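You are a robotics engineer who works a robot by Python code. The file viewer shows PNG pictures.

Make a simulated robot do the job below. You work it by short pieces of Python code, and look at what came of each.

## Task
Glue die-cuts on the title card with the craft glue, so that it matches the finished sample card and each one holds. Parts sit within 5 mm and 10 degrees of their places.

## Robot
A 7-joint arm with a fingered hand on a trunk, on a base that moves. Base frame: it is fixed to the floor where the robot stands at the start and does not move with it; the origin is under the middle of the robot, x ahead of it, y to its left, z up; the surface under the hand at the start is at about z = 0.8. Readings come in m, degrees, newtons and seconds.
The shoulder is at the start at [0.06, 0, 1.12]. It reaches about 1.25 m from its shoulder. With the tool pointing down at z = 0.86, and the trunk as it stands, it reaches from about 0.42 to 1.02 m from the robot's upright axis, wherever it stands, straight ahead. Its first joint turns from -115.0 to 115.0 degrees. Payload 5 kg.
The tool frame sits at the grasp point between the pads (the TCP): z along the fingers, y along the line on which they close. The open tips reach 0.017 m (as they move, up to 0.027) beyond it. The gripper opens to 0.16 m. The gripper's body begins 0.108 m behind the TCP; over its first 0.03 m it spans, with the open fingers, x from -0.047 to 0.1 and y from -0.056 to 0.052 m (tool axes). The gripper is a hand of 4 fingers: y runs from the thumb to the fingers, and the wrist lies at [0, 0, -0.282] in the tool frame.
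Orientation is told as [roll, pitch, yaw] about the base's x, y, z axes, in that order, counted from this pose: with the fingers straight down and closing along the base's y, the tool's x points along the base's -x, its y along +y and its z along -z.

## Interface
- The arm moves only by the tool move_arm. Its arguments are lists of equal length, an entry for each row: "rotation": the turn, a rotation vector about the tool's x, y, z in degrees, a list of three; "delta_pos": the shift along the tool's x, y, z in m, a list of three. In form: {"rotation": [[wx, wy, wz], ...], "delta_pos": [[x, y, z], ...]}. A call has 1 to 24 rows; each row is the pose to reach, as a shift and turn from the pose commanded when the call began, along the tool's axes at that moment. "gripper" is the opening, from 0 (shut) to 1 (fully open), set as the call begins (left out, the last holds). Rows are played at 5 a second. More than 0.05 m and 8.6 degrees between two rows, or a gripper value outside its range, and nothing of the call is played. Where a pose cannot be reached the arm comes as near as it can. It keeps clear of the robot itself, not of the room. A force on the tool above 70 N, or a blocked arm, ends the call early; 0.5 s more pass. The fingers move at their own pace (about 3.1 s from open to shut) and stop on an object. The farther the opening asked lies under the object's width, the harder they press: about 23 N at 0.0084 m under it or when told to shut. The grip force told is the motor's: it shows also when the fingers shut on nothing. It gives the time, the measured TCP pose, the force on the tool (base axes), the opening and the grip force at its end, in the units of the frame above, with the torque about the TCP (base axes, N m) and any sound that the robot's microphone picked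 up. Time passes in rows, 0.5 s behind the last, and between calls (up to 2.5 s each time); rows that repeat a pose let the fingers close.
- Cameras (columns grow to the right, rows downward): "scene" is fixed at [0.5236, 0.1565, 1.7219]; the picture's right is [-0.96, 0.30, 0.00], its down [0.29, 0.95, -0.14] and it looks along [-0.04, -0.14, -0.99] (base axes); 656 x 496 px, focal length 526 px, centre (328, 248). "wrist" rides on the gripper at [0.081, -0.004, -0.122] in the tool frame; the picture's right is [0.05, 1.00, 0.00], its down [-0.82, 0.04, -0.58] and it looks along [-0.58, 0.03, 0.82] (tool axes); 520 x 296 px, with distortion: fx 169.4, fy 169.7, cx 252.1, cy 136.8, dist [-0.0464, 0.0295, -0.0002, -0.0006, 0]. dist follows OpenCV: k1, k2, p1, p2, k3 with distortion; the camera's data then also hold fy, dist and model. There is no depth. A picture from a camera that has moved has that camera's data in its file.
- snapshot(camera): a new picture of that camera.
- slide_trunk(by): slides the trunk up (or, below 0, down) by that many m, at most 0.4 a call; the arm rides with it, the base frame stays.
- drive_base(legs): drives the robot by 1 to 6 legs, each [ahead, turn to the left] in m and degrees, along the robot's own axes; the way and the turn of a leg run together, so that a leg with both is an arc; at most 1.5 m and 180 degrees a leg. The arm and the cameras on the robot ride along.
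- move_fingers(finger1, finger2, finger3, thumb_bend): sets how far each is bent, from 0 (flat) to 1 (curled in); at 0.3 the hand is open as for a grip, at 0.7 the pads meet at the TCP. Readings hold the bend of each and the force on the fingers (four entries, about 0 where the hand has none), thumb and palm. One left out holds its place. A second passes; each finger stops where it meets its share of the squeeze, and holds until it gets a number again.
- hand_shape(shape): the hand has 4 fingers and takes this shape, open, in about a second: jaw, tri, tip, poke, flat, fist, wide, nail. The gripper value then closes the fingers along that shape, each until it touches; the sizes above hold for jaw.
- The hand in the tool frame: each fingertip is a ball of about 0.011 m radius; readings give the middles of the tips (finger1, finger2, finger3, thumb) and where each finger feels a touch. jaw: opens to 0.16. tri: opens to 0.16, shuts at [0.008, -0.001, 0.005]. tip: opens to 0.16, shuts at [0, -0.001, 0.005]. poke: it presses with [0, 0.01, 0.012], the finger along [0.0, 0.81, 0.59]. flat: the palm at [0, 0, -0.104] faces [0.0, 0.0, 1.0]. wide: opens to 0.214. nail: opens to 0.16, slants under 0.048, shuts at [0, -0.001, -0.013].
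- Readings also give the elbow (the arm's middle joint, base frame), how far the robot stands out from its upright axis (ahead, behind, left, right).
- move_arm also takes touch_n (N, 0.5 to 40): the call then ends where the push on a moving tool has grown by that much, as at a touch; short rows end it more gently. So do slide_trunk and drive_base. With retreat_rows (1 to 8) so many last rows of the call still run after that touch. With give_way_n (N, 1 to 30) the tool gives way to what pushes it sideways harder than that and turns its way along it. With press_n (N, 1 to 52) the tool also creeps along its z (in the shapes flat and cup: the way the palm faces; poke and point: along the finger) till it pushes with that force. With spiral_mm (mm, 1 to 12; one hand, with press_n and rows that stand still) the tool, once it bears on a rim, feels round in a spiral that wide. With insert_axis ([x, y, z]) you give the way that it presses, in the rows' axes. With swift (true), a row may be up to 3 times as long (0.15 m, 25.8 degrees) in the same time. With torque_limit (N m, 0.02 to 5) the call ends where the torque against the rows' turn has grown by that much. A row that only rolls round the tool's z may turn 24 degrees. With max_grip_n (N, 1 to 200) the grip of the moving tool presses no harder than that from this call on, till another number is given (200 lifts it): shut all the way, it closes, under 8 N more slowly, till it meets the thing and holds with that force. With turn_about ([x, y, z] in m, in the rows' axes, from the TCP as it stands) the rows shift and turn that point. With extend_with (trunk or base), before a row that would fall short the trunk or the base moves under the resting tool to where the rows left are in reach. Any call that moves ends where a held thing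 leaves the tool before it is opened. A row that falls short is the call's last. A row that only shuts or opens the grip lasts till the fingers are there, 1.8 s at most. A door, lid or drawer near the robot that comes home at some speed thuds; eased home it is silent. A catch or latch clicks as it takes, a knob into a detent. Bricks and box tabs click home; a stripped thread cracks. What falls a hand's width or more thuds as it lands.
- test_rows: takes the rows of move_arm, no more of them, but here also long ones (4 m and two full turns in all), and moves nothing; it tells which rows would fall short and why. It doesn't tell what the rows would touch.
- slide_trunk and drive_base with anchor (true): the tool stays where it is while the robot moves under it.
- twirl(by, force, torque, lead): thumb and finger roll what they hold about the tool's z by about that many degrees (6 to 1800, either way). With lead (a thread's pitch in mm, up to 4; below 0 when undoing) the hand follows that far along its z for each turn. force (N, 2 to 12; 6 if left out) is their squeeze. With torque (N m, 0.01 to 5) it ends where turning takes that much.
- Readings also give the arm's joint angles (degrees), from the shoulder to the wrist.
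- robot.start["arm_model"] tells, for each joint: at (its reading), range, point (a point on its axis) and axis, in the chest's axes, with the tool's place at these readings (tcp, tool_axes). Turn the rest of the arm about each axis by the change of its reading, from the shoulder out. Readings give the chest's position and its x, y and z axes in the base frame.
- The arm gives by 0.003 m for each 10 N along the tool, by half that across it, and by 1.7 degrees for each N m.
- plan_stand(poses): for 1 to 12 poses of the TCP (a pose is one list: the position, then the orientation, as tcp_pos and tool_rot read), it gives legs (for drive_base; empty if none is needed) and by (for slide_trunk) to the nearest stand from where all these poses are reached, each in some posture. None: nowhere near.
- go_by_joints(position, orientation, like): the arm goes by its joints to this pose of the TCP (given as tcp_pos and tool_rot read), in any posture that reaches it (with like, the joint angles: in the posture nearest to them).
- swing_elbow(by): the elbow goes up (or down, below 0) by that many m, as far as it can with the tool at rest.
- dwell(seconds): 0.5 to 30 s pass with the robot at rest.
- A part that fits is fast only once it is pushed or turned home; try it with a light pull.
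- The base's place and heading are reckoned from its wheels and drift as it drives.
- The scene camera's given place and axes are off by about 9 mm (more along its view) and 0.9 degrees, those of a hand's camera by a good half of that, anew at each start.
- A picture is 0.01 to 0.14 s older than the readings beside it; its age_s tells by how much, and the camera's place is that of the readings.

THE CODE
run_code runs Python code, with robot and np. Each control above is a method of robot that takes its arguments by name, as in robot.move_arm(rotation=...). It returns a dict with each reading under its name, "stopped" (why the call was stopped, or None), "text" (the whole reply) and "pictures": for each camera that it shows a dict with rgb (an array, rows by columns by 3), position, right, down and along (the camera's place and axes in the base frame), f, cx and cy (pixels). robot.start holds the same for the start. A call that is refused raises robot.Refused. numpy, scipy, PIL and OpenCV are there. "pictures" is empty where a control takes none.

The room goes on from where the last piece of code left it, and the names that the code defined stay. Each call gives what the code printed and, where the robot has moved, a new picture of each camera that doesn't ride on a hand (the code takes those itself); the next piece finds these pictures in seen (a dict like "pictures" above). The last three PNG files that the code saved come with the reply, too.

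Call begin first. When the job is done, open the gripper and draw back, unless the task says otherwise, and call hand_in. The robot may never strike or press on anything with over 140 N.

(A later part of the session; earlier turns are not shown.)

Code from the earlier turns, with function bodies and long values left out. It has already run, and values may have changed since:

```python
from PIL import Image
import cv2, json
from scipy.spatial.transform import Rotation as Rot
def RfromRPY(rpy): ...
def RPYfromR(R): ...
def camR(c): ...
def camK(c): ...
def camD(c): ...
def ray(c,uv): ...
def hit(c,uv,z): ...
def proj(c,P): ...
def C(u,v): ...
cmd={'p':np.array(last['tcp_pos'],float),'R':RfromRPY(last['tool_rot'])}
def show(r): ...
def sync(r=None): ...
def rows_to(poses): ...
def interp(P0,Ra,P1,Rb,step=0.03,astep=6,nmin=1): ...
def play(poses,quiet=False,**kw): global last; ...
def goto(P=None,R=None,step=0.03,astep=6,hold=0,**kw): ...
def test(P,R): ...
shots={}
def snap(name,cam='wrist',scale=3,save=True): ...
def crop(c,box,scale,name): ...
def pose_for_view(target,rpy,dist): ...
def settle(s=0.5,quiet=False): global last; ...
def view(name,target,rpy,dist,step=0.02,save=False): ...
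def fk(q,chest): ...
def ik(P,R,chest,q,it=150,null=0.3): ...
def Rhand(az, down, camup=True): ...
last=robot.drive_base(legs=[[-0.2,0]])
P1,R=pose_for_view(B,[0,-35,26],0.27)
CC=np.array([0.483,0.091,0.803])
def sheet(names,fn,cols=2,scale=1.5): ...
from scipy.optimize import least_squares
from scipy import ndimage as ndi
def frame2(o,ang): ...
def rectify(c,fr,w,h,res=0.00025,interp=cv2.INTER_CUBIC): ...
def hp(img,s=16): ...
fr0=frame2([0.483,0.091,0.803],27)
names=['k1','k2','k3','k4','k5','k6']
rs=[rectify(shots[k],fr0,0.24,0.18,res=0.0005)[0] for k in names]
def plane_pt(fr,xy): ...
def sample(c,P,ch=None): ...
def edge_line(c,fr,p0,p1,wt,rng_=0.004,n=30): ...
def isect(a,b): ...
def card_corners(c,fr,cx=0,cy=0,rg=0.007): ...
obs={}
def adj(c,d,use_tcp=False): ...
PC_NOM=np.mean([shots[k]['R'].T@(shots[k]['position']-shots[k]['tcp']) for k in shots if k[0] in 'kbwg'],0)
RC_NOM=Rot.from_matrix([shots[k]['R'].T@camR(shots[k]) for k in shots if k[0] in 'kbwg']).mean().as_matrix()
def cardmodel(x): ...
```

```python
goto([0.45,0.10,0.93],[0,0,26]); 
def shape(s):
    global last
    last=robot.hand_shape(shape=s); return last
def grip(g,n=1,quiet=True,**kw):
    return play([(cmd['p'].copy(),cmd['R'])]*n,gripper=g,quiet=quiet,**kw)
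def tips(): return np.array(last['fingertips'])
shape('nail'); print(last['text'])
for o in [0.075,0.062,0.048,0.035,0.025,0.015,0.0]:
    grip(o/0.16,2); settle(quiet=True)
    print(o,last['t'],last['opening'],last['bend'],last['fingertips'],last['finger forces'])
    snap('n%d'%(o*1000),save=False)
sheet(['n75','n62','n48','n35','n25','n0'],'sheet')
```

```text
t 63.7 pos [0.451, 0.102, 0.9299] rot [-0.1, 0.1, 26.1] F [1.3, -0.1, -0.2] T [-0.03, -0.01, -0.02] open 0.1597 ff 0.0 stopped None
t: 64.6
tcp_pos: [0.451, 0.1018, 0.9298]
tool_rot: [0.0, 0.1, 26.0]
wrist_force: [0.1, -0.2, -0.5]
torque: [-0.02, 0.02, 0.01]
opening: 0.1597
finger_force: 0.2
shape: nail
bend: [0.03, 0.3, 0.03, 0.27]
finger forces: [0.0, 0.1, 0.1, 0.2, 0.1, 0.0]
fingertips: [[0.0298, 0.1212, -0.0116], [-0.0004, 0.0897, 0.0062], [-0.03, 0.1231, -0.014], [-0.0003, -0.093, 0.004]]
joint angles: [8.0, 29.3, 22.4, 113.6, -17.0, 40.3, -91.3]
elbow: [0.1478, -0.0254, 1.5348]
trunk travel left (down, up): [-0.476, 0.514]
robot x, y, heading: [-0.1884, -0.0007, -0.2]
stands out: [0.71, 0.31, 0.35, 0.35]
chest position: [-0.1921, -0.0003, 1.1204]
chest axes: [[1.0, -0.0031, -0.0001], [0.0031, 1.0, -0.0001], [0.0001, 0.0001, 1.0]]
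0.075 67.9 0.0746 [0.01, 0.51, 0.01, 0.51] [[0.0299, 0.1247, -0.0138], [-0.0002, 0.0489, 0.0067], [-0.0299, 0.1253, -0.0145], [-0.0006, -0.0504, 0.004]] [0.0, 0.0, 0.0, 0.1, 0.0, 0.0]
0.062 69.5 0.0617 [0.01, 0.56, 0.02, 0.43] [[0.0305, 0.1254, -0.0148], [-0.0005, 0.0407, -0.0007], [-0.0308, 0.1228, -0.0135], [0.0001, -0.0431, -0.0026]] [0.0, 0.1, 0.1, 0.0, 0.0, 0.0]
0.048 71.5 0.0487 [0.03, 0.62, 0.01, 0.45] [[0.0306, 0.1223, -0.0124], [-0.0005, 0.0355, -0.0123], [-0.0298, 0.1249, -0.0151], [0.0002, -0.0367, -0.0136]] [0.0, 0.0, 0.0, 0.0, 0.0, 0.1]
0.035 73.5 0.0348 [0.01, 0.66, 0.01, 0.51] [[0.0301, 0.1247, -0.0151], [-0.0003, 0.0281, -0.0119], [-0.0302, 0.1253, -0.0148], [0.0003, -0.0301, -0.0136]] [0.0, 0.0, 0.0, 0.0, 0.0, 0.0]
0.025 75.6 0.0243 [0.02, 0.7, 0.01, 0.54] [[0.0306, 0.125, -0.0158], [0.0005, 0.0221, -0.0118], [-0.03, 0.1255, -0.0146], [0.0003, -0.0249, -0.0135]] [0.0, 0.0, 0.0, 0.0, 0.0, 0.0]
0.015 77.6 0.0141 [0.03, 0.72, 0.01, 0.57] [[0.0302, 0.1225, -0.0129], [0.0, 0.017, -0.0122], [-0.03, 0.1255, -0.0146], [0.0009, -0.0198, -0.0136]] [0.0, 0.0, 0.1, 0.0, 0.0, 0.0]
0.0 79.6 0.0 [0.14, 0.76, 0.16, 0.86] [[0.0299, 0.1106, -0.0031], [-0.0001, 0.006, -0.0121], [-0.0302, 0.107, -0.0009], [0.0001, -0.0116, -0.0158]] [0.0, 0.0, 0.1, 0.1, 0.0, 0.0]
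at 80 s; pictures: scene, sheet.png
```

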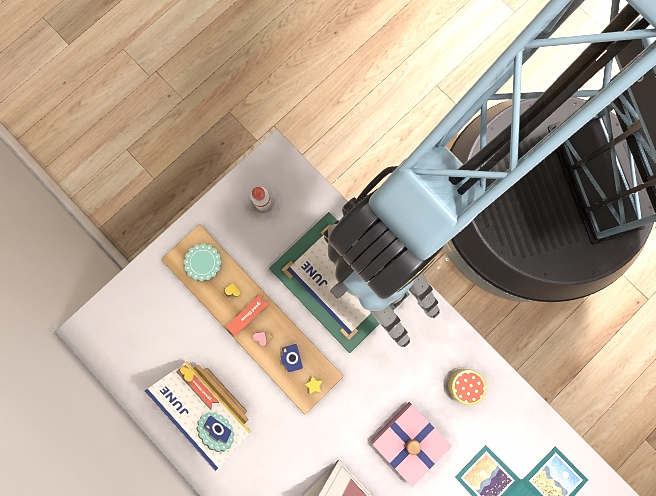

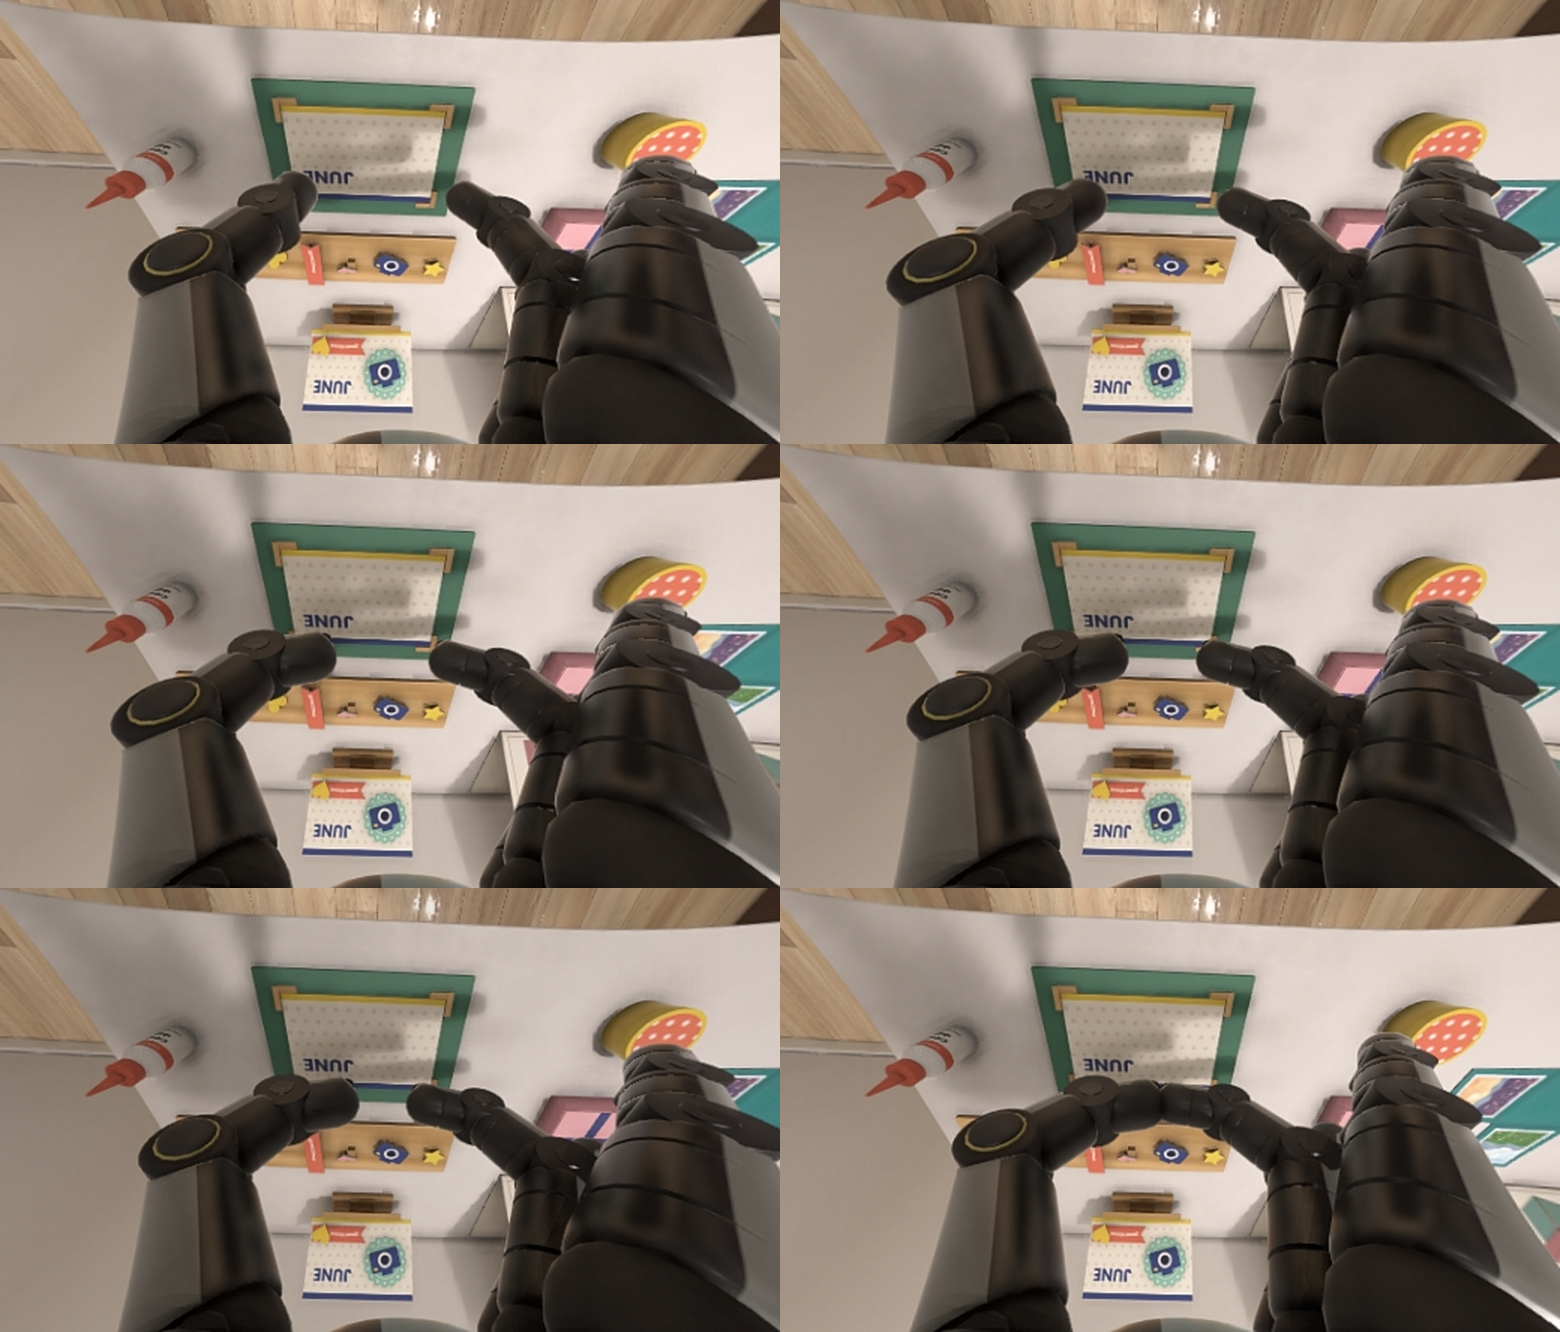

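```python
ims=[]
for k in ['n75','n62','n48','n35','n25']:
    a=shots[k]['rgb'][105:165,165:345].astype(float)
    a=(255*(a/255)**0.55).astype(np.uint8)
    im=cv2.resize(a,None,fx=6,fy=6,interpolation=cv2.INTER_CUBIC)
    c=shots[k]
    for t in [c['tips'][1],c['tips'][3]]:
        ctr=c['tcp']+c['R']@np.array(t)
        th=np.linspace(0,2*np.pi,40)
        for ax in [(1,2)]:
            ring=ctr+0.011*(np.cos(th)[:,None]*c['R'][:,1]+np.sin(th)[:,None]*c['R'][:,2])
            for u,v in proj(adj(c,np.zeros(6),True),ring): cv2.circle(im,(int((u-165+.5)*6),int((v-105+.5)*6)),1,(255,0,0),-1)
    ims.append(im)
Image.fromarray(np.vstack(ims)).save('tips.png')
```

```text
at 80 s; pictures: tips.png
```

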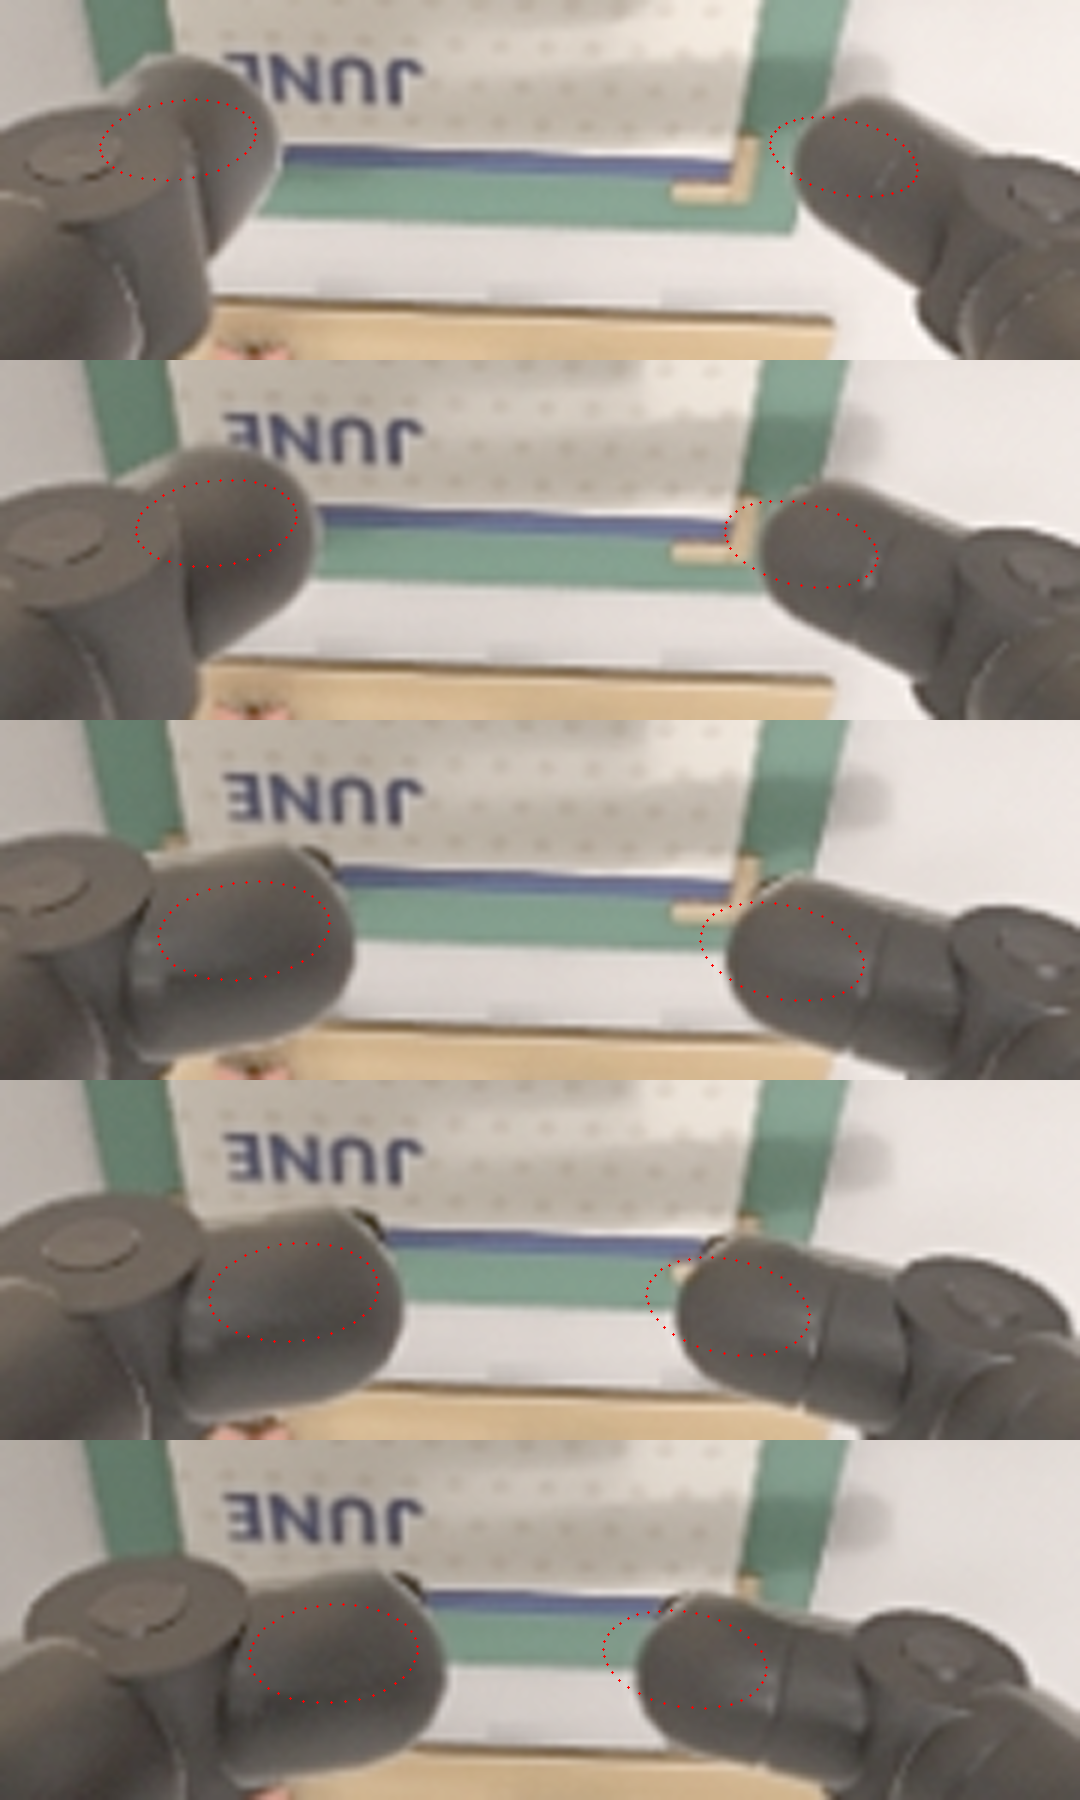

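```python
def precise(P,R=None,tol=0.0006,n=2,step=0.02,**kw):
    # go, then trim by the measured pose
    if R is not None and np.ndim(R)==1: R=RfromRPY(R)
    R=cmd['R'] if R is None else R
    P=np.array(P,float)
    goto(P,R,step=step,quiet=True,hold=1,**kw)
    for i in range(n):
        if last['stopped']: break
        e=P-np.array(last['tcp_pos']); er=Rot.from_matrix(R@RfromRPY(last['tool_rot']).T).magnitude()
        if np.abs(e).max()<tol and er<0.008: break
        sync(); goto(P,R,quiet=True,hold=1)
    show(last)
    return last
def touch_down(zmin,n=2.0,step=0.002):
    P=cmd['p'].copy(); P[2]=zmin
    r=goto(P,step=step,touch_n=n,quiet=True); print(r['stopped']); show(r); return r
grip(0.025/0.16,3)
precise([0.485,0.095,0.825],[0,0,26.5])
r=touch_down(0.795); print(r['text'])
settle(1.0); print(last['fingertips'],last['finger forces'])
snap('t1')
goto(cmd['p']+[0,0,0.04])
```

```text
t 84.5 pos [0.4854, 0.0963, 0.8234] rot [0.2, 0.0, 26.3] F [0.2, 0.0, -0.8] T [0.02, 0.03, 0.05] open 0.0248 ff 0.0 stopped None
stopped in row 11: the force on the tool changed by as much as was asked; the commanded pose now lies on the row's line, as far along as the tool got
t 87.2 pos [0.4852, 0.095, 0.805] rot [0.2, 0.0, 26.3] F [0.2, -0.9, 1.7] T [-0.03, -0.07, 0.01] open 0.0251 ff 0.2 stopped stopped in row 11: the force on the tool changed by as much as was asked; the commanded pose now lies on the row's line, as far along as the tool got
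t: 87.2
tcp_pos: [0.4852, 0.095, 0.805]
tool_rot: [0.2, 0.0, 26.3]
wrist_force: [0.2, -0.9, 1.7]
torque: [-0.03, -0.07, 0.01]
opening: 0.0251
finger_force: 0.2
shape: nail
bend: [0.01, 0.69, 0.01, 0.54]
finger forces: [0.0, 0.0, 0.1, 0.0, 1.6, 0.0]
fingertips: [[0.03, 0.1249, -0.0148], [-0.0005, 0.0238, -0.0115], [-0.0301, 0.124, -0.014], [0.0006, -0.0251, -0.0144]]
touch: [-, -, -, [-0.0002, -0.0255, -0.0009]]
joint angles: [4.8, 42.6, 17.5, 109.5, -22.7, 31.3, -88.6]
elbow: [0.2362, -0.0176, 1.4599]
joints allow a turn about the tool's z of: [330.0, -120.0]
trunk travel left (down, up): [-0.475, 0.515]
robot x, y, heading: [-0.1884, -0.0007, -0.2]
stands out: [0.745, 0.31, 0.35, 0.35]
chest position: [-0.1922, -0.0003, 1.1204]
chest axes: [[1.0, -0.0031, -0.0001], [0.0031, 1.0, -0.0001], [0.0001, 0.0001, 1.0]]
stopped in row 11: the force on the tool changed by as much as was asked; the commanded pose now lies on the row's line, as far along as the tool got
t 88.2 pos [0.4844, 0.0956, 0.8052] rot [0.2, 0.0, 26.3] F [0.2, -0.2, 1.2] T [-0.01, 0.0, -0.01] open 0.0251 ff 0.0 stopped None
[[0.03, 0.1249, -0.0148], [-0.0005, 0.0238, -0.0115], [-0.0301, 0.124, -0.014], [0.0006, -0.0251, -0.0144]] [0.0, 0.0, 0.0, 0.0, 1.2, 0.1]
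t 89.1 pos [0.4838, 0.0956, 0.8454] rot [0.2, -0.1, 26.3] F [-0.1, 0.2, -0.2] T [0.02, 0.02, 0.0] open 0.0257 ff 0.2 stopped None
at 89 s; pictures: scene, t1.png
```

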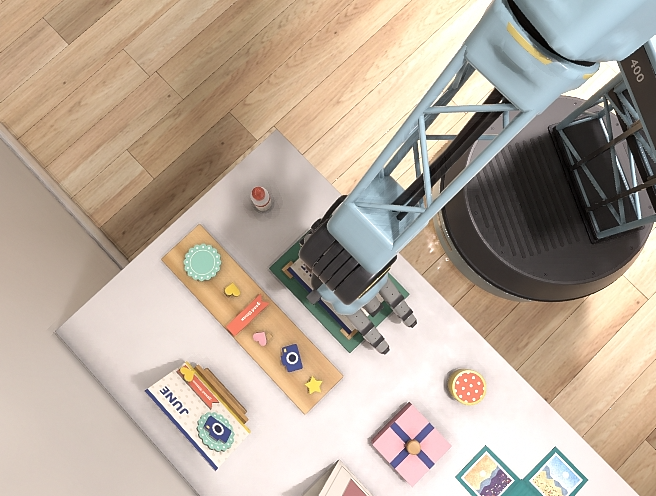

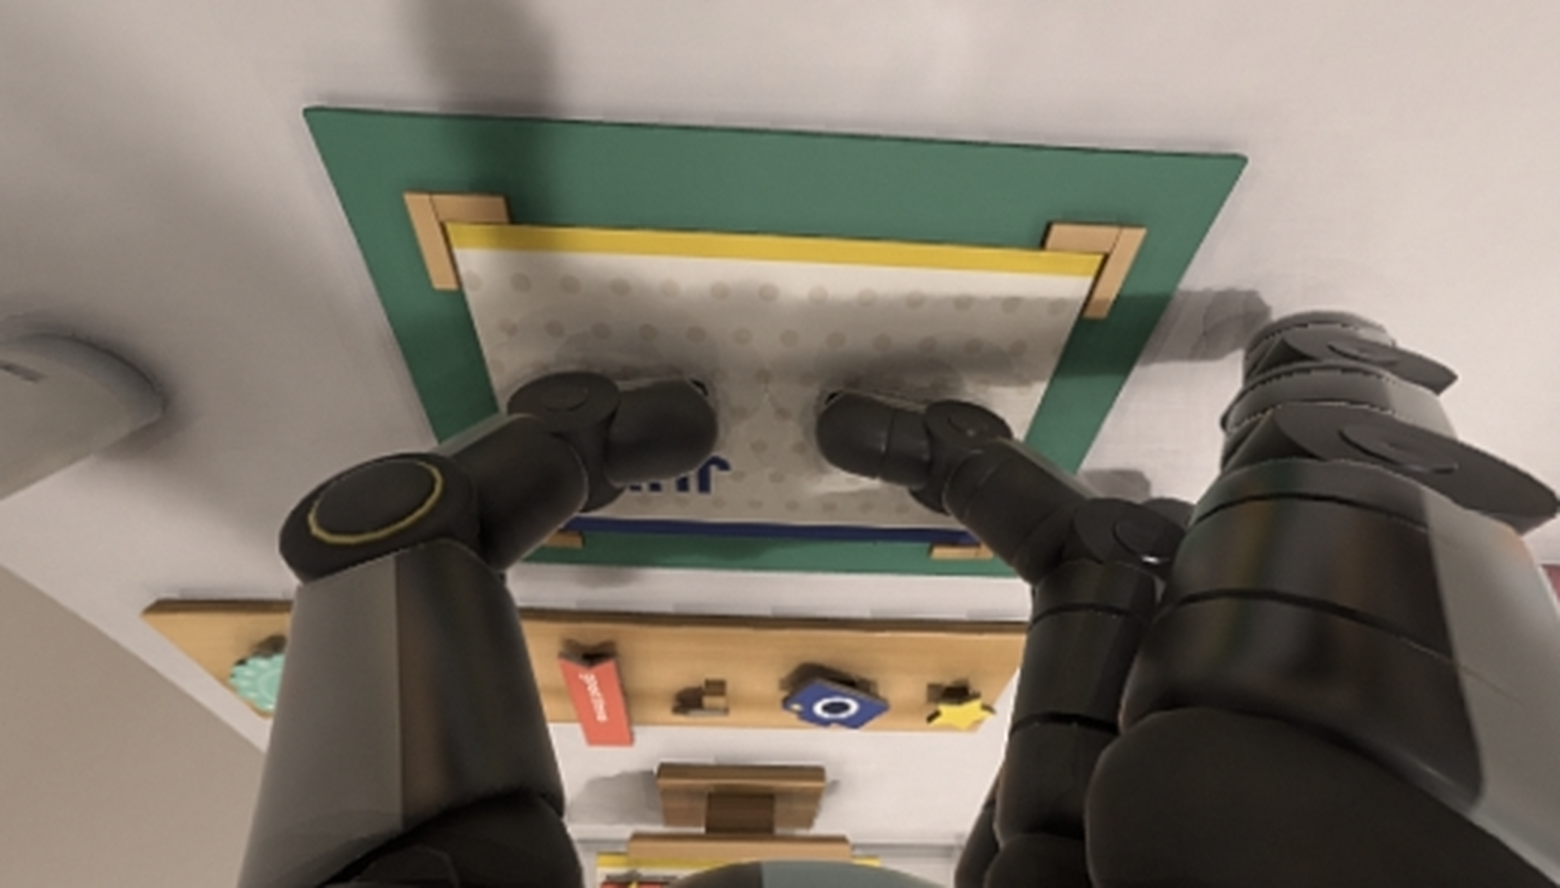

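```python
D0=np.array([0.004,-0.0032,-0.0019,0.0024,-0.0017,0.0013])
frc=frame2(np.array([0.4405,0.0751,0.806])+0.0525*np.array([np.cos(np.radians(26.6)),np.sin(np.radians(26.6)),0]),26.6)
c=adj(shots['t1'],D0,True)
L=edge_line(c,frc,[-0.079,-0.012],[-0.079,-0.03],[1,0,0]); Rr=edge_line(c,frc,[0.079,-0.03],[0.079,-0.012],[1,0,0]); Bb=edge_line(c,frc,[-0.055,-0.053],[0.055,-0.053],[1,0,0])
q=np.array([isect(L,Bb),isect(Rr,Bb)]); print(q); ot1=proj(c,plane_pt(frc,q))
for k in names:
    c=adj(shots[k],D0,True); q=card_corners(c,frc,rg=0.004); obs[k]=proj(c,plane_pt(frc,q)); print(k,(q*1000).round(1).ravel())
def res(x):
    Pm=cardmodel(x[6:])
    return np.r_[np.concatenate([(proj(adj(shots[k],x[:6],True),Pm)-obs[k]).ravel() for k in names]),0.6*(proj(adj(shots['t1'],x[:6],True),Pm[:2])-ot1).ravel(),x[:3]/0.005*0.4,x[3:6]/0.009*0.4,(x[8]-0.806)/0.0005*0.4]
s=least_squares(res,np.r_[D0,0.44,0.07,0.806,27,0.157,0.098],x_scale=[.001]*9+[1,.001,.001])
print(s.x,np.sqrt(np.mean(s.fun**2)),np.sqrt(np.diag(np.linalg.inv(s.jac.T@s.jac)))*0.4)
DC=s.x[:6]; XC=s.x[6:]
def A(k): return adj(shots[k] if isinstance(k,str) else k,DC,True)
r2=rectify(A('k2'),frc,0.2,0.14,res=0.00015)[0]; Image.fromarray(r2).save('cardrect.png')
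```

```text
[[-0.0797 -0.0538]
 [ 0.0809 -0.0541]]
k1 [-78.3 -51.7  78.1 -52.4  78.1  45.1 -78.7  45.1]
k2 [-78.9 -52.7  79.3 -52.7  79.2  45.2 -79.2  45.3]
k3 [-78.4 -52.9  78.6 -52.8  78.5  44.5 -78.7  44.7]
k4 [-79.5 -52.8  78.5 -53.1  78.5  44.4 -78.7  44.6]
k5 [-77.6 -53.2  79.1 -53.3  79.3  44.1 -77.8  44.3]
k6 [-79.4 -52.2  76.6 -52.   79.4  46.5 -79.6  45.6]
[-0.0006 -0.0017  0.004   0.0031 -0.0064  0.0015  0.4417  0.0756  0.8059 26.478   0.1525  0.0947] 0.372134933545659 [0.0008 0.0007 0.001  0.0024 0.0029 0.0058 0.0003 0.0003 0.0004 0.3447 0.0008 0.0005]
at 89 s; pictures: cardrect.png
```

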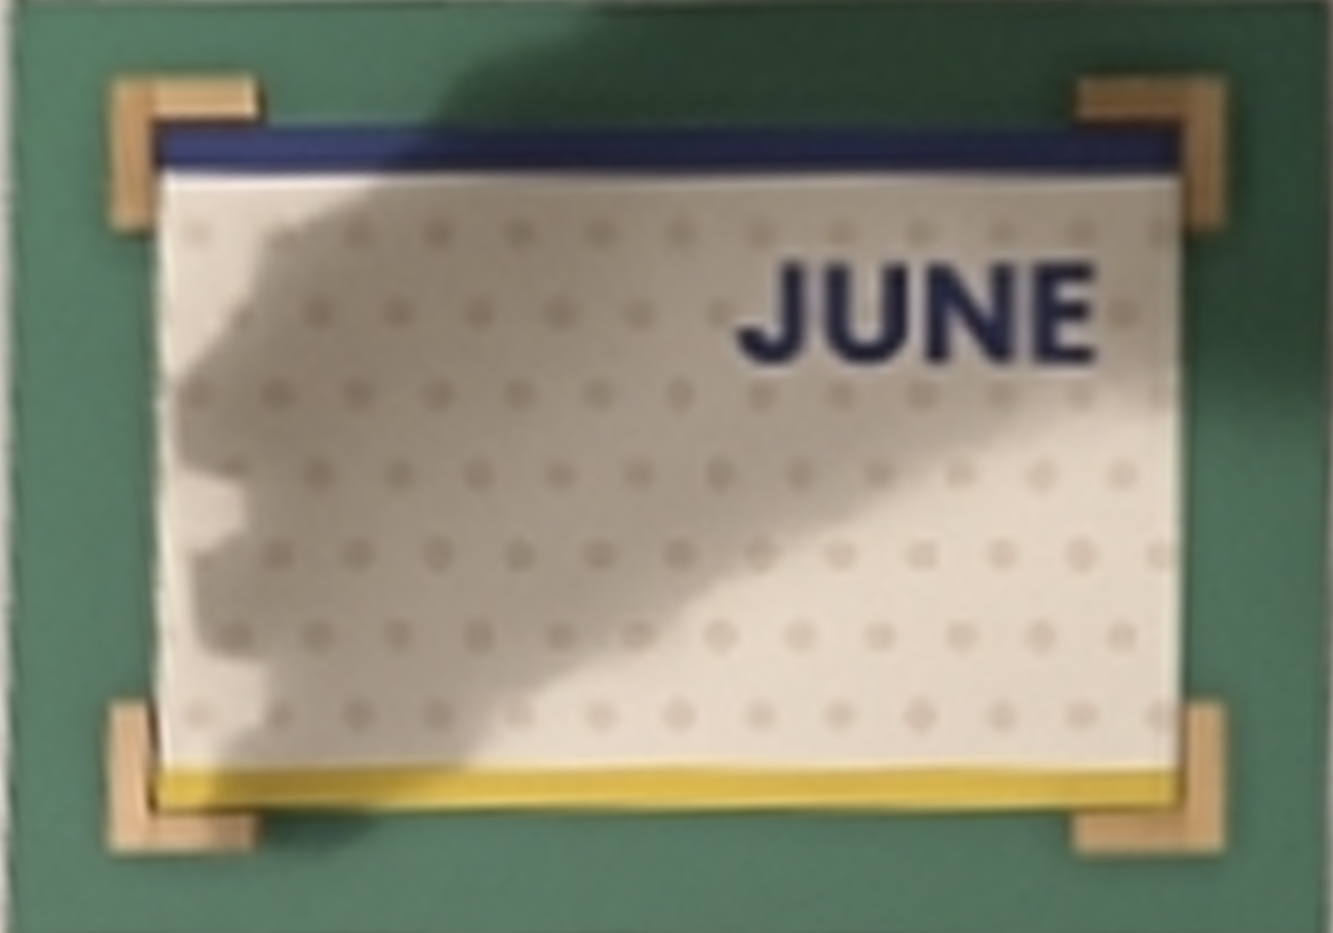

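```python
W,H=0.1524,0.1016
ang=XC[3]; up=np.array([np.cos(np.radians(ang)),np.sin(np.radians(ang)),0])
FC=frame2(XC[:3]+up*H/2,ang); print(FC)
obj=np.array([[-W/2,-H/2,0],[W/2,-H/2,0],[W/2,H/2,0],[-W/2,H/2,0]])
def from_rot180(box,scale,pts): return np.array([[box[2]-(u/scale)-0.5,box[3]-(v/scale)-0.5] for u,v in pts])
cor={'w2':from_rot180((170,70,350,200),8,[(272,803),(1200,838),(1222,217),(292,184)])}
bx=(180,80,340,200)
cor['w4']=from_rot180(bx,5,[(204,390),(613,553),(717,213),(268,105)])
cor['w5']=from_rot180(bx,5,[(984-800,458),(1459-800,479),(1479-800,156),(987-800,140)])
cor['w6']=from_rot180(bx,5,[(201,1140-600),(645,1017-600),(605,725-600),(130,793-600)])
cor['w7']=from_rot180(bx,5,[(1005-800,1021-600),(1446-800,1037-600),(1495-800,752-600),(964-800,736-600)])
SC={}
for k,uv in cor.items():
    c=A(k)
    def rs_(x): 
        Rr=Rot.from_rotvec(x[3:]).as_matrix(); return (proj(c,obj@Rr.T+x[:3])-uv).ravel()
    Ri=np.array([[0.451,-0.8923,0.0152],[0.4148,0.2247,0.8817],[-0.7902,-0.3914,0.4714]]).T
    s=least_squares(rs_,np.r_[0.746,0.225,0.9,Rot.from_matrix(Ri).as_rotvec()])
    Rr=Rot.from_rotvec(s.x[3:]).as_matrix(); SC[k]=(s.x[:3],Rr[:,0],Rr[:,1],Rr[:,2]); print(k,s.x[:3],Rr[:,2],np.abs(s.fun).max())
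def grid(im,res,step=0.01,col=(0,0,0)):
    im=im.copy(); ny,nx=im.shape[:2]; ov=im.copy()
    for i in range(-20,21):
        u=int(round((nx-1)/2+i*step/res)); v=int(round((ny-1)/2-i*step/res))
        cv2.line(ov,(u,0),(u,ny),col,1); cv2.line(ov,(0,v),(nx,v),col,1)
    im=cv2.addWeighted(im,0.75,ov,0.25,0)
    for i in range(-20,21):
        u=int(round((nx-1)/2+i*step/res)); v=int(round((ny-1)/2-i*step/res))
        cv2.putText(im,str(int(round(i*step*1000))),(u+2,12),0,0.4,(255,0,255),1); cv2.putText(im,str(int(round(i*step*1000))),(2,v-2),0,0.4,(255,0,255),1)
    return im
rs=[grid(rectify(A(k),SC[k][:3],0.16,0.11,res=0.0002)[0],0.0002) for k in ['w2','w4','w6','w7']]
Image.fromarray(np.vstack([np.hstack(rs[:2]),np.hstack(rs[2:])])).save('rect.png')
```

```text
(array([0.4872, 0.0983, 0.8059]), array([ 0.4459, -0.8951,  0.    ]), array([0.8951, 0.4459, 0.    ]))
w2 [0.7513 0.2312 0.8848] [-0.7718 -0.3998  0.4944] 0.08654707009421259
w4 [0.7506 0.2296 0.8837] [-0.7724 -0.3945  0.4978] 0.35568949868590494
w5 [0.7504 0.2308 0.8837] [-0.7826 -0.386   0.4884] 0.11750347634753666
w6 [0.7506 0.2293 0.8834] [-0.7786 -0.3931  0.4891] 0.1891530224042981
w7 [0.7509 0.2288 0.8844] [-0.7745 -0.3832  0.5033] 0.08129570200975422
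at 89 s; pictures: rect.png
```

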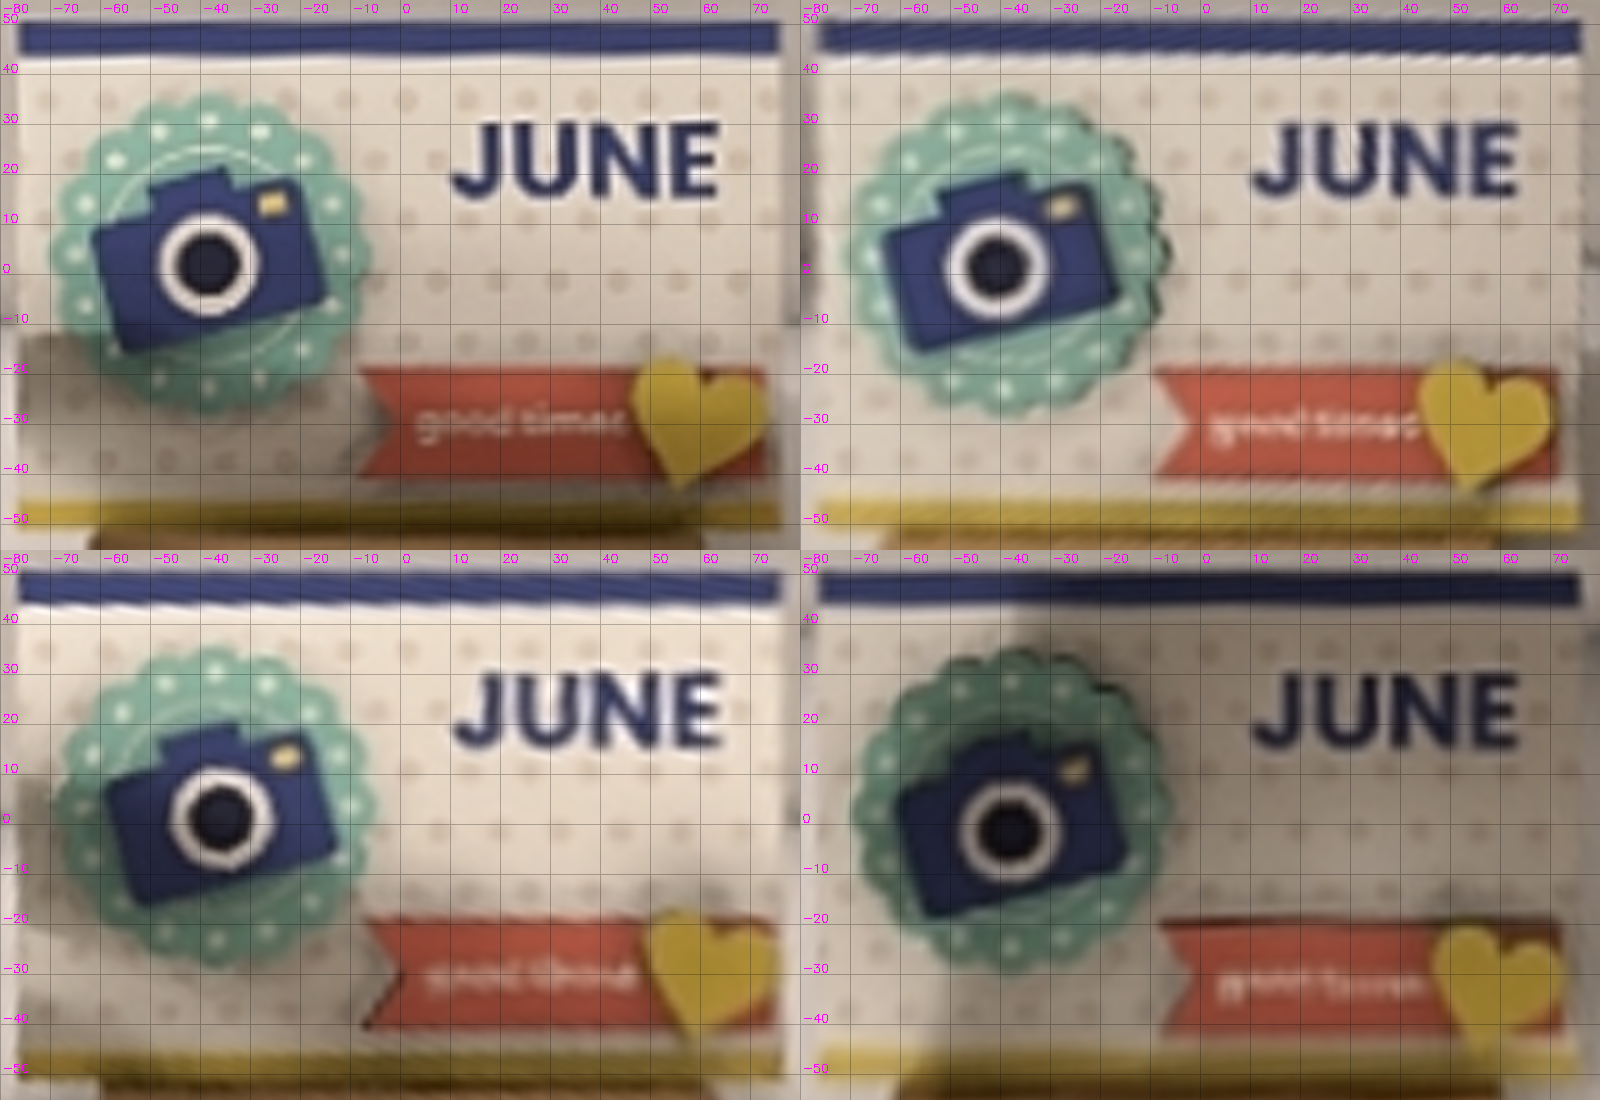

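```python
def tri(rays):
    Am=np.zeros((3,3)); b=np.zeros(3)
    for o,d in rays:
        d=d/np.linalg.norm(d); M=np.eye(3)-np.outer(d,d); Am+=M; b+=M@o
    X=np.linalg.solve(Am,b)
    return X,[np.linalg.norm(np.cross(X-o,d/np.linalg.norm(d))) for o,d in rays]
def tri_s(d):
    rays=[]
    for k,xy in d.items():
        o,ex,ey,ez=SC[k]; co=np.array([ex,ey,ez])@(A(k)['position']-o)
        rays.append((co,np.r_[np.array(xy)/1000,0]-co))
    X,e=tri(rays); return (X*1000).round(1),(np.array(e)*1000).round(1)
def G(u,v): return ((u%800-399.5)/5,-(v%550-274.5)/5)
print('lens',tri_s(dict(w2=G(208,264),w4=G(997,266),w6=G(221,819),w7=G(1010,832))))
print('flash',tri_s(dict(w2=G(272,204),w4=G(1062,207),w6=G(286,757),w7=G(1075,770))))
print('doily top dot',tri_s(dict(w2=G(209,121),w4=G(1005,122),w6=G(216,673),w7=G(1011,682))))
print('doily bot dot',tri_s(dict(w2=G(209,387),w4=G(1005,388),w6=G(216,939),w7=G(1011,947))))
print('heart tip',tri_s(dict(w2=G(679,491),w4=G(1468,493),w6=G(692,1042),w7=G(1482,1057))))
rs=[grid(rectify(A('w2'),(SC['w2'][0]+h*SC['w2'][3],)+SC['w2'][1:3],0.16,0.11,res=0.000125)[0],0.000125) for h in [0.003,0.006]]
Image.fromarray(np.vstack(rs)).save('rect.png')
```

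```text
lens (array([-36.8,   2.2,   6.5]), array([0.2, 0.4, 0.2, 0.2]))
flash (array([-24.2,  14. ,   6.2]), array([0.4, 0.1, 0.1, 0.3]))
doily top dot (array([-37.2,  30.3,   3.5]), array([0.3, 0.3, 0.1, 0.4]))
doily bot dot (array([-37.2, -22.1,   3.3]), array([0.2, 0.3, 0.1, 0.3]))
heart tip (array([ 54.9, -41.7,   6.3]), array([0.5, 0.1, 0.2, 0.3]))
at 89 s; pictures: rect.png
```

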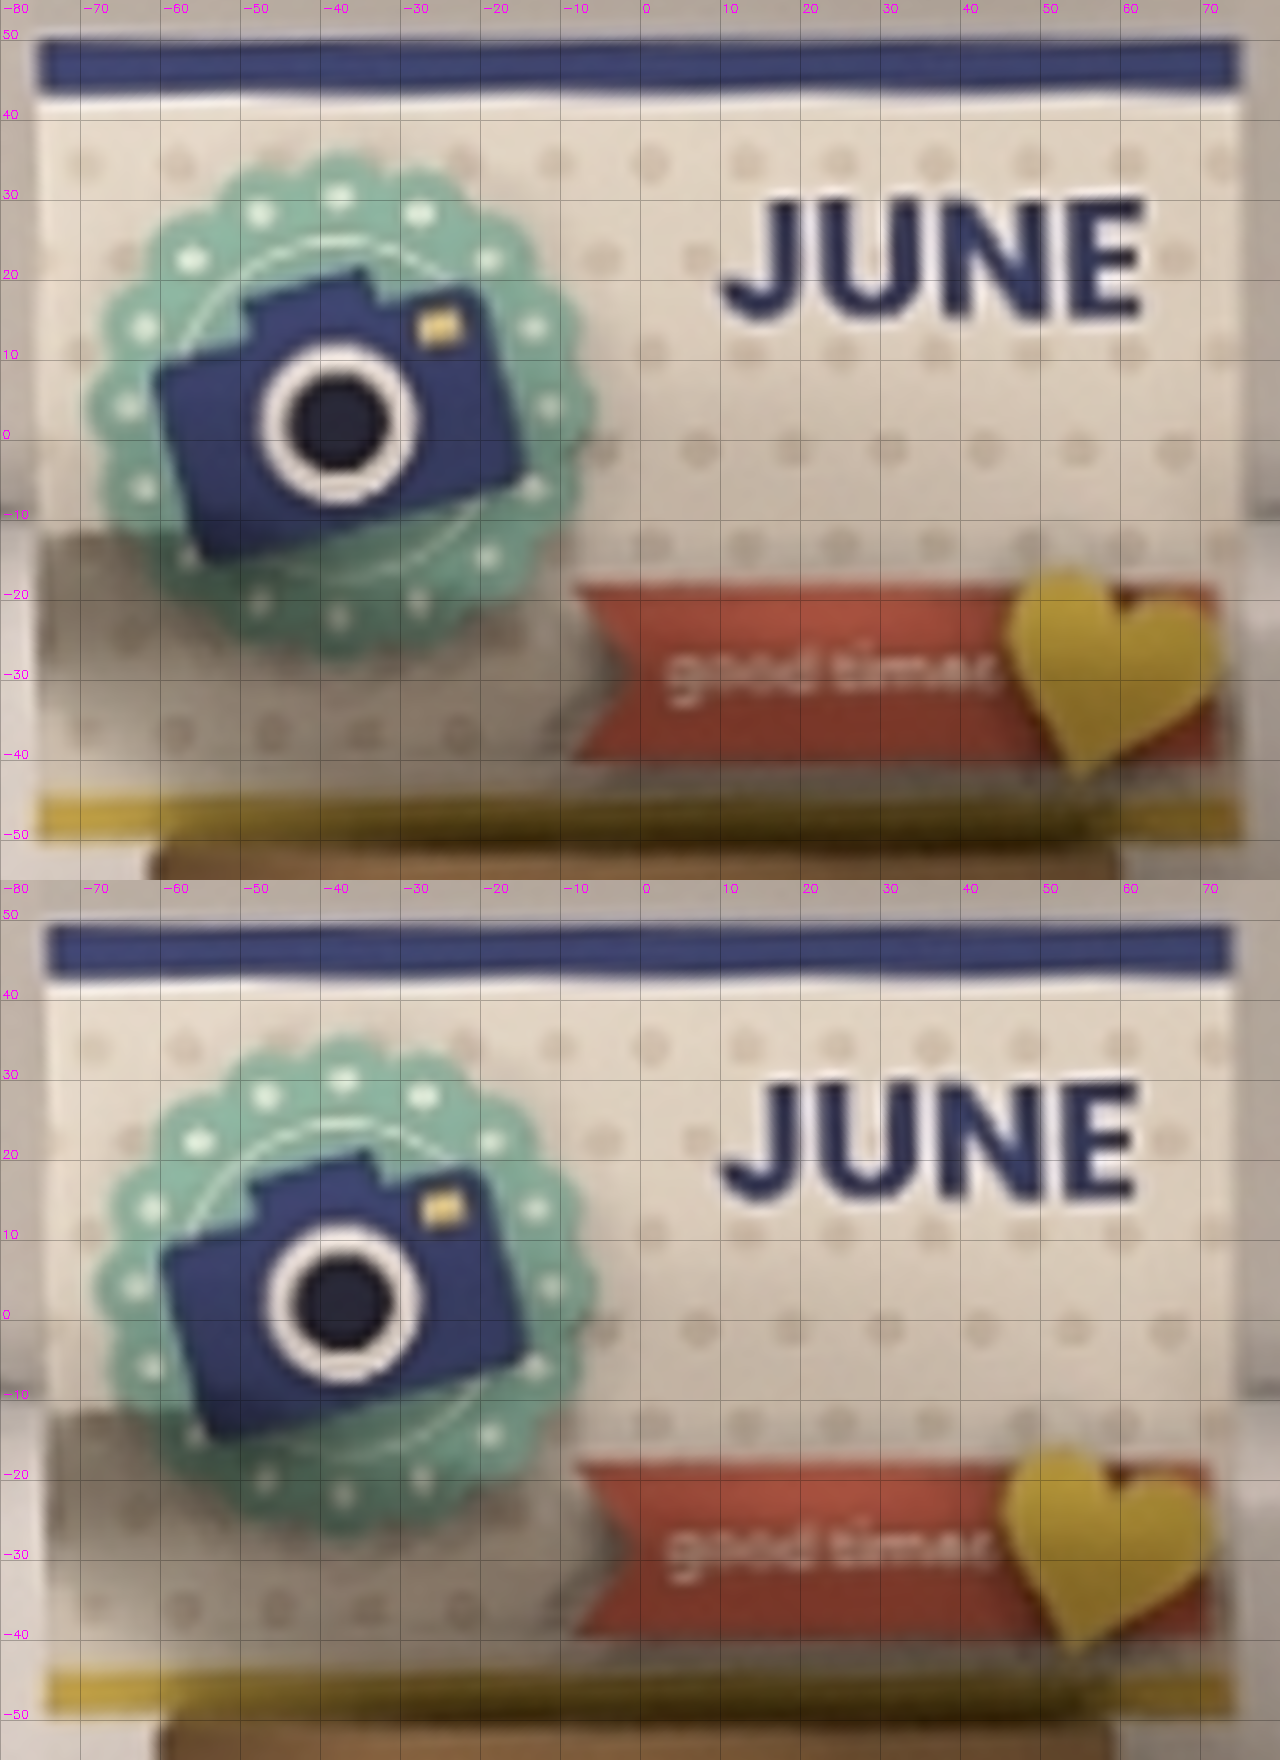

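```python
goto([0.50,0.10,0.97],[0,0,26.5])
grip(1.0,8); shape('jaw')
view('p1',[0.625,0.15,0.815],[0,22,26.5],0.22,step=0.03)
view('p2',[0.625,0.15,0.815],[0,-15,26.5],0.24,step=0.03)
goto([0.62,0.08,0.99],[0,10,26.5],quiet=True)
P,R=pose_for_view([0.68,0.035,0.815],[0,22,26.5],0.23); print(P,test(P,R))
view('p3',[0.68,0.035,0.815],[0,22,26.5],0.23,step=0.03); print(last['joint angles'])
view('p4',[0.68,0.035,0.815],[0,0,-15],0.23,step=0.03); print(last['joint angles'])
sheet(['p1','p2','p3','p4'],'sheet')
FB=frame2([0.645,0.105,0.818],26.5)
rs=[grid(rectify(A(k),FB,0.36,0.11,res=0.00025)[0],0.00025) for k in ['p1','p2','p3','p4']]
Image.fromarray(np.vstack(rs)).save('rect.png')
```

```text
t 90.6 pos [0.4997, 0.0993, 0.9707] rot [0.2, 0.0, 26.5] F [1.2, 0.6, -1.2] T [0.01, -0.02, -0.01] open 0.0257 ff 0.1 stopped None
t 97.8 pos [0.6037, 0.1387, 0.8874] rot [0.0, 21.9, 26.7] F [0.3, -0.4, 0.9] T [0.02, -0.02, 0.04] open 0.1595 ff 0.1 stopped None
t 100.3 pos [0.5584, 0.1166, 0.8713] rot [0.0, -15.0, 26.6] F [0.3, -0.2, -0.2] T [0.01, 0.0, 0.02] open 0.1595 ff 0.1 stopped None
[0.6604 0.022  0.8953] every row is in reach
fingertips at the last pose, as now bent (base frame): [[0.593, 0.09, 0.902], [0.617, 0.104, 0.891], [0.642, 0.115, 0.88], [0.7, -0.06, 0.893]]
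t 103.6 pos [0.6584, 0.0239, 0.8983] rot [0.1, 22.0, 26.7] F [-0.2, 0.2, 1.0] T [0.02, 0.01, -0.03] open 0.1595 ff 0.1 stopped None
[3.7, 61.9, 19.0, 55.9, -23.3, 86.2, -102.0]
t 106.1 pos [0.6294, 0.0462, 0.8818] rot [0.1, -0.2, -14.9] F [-1.4, -0.4, -0.8] T [0.02, 0.04, 0.03] open 0.1595 ff 0.0 stopped None
[5.4, 46.5, 14.0, 85.9, -13.4, 48.9, -62.1]
at 106 s; pictures: scene, sheet.png, rect.png
```

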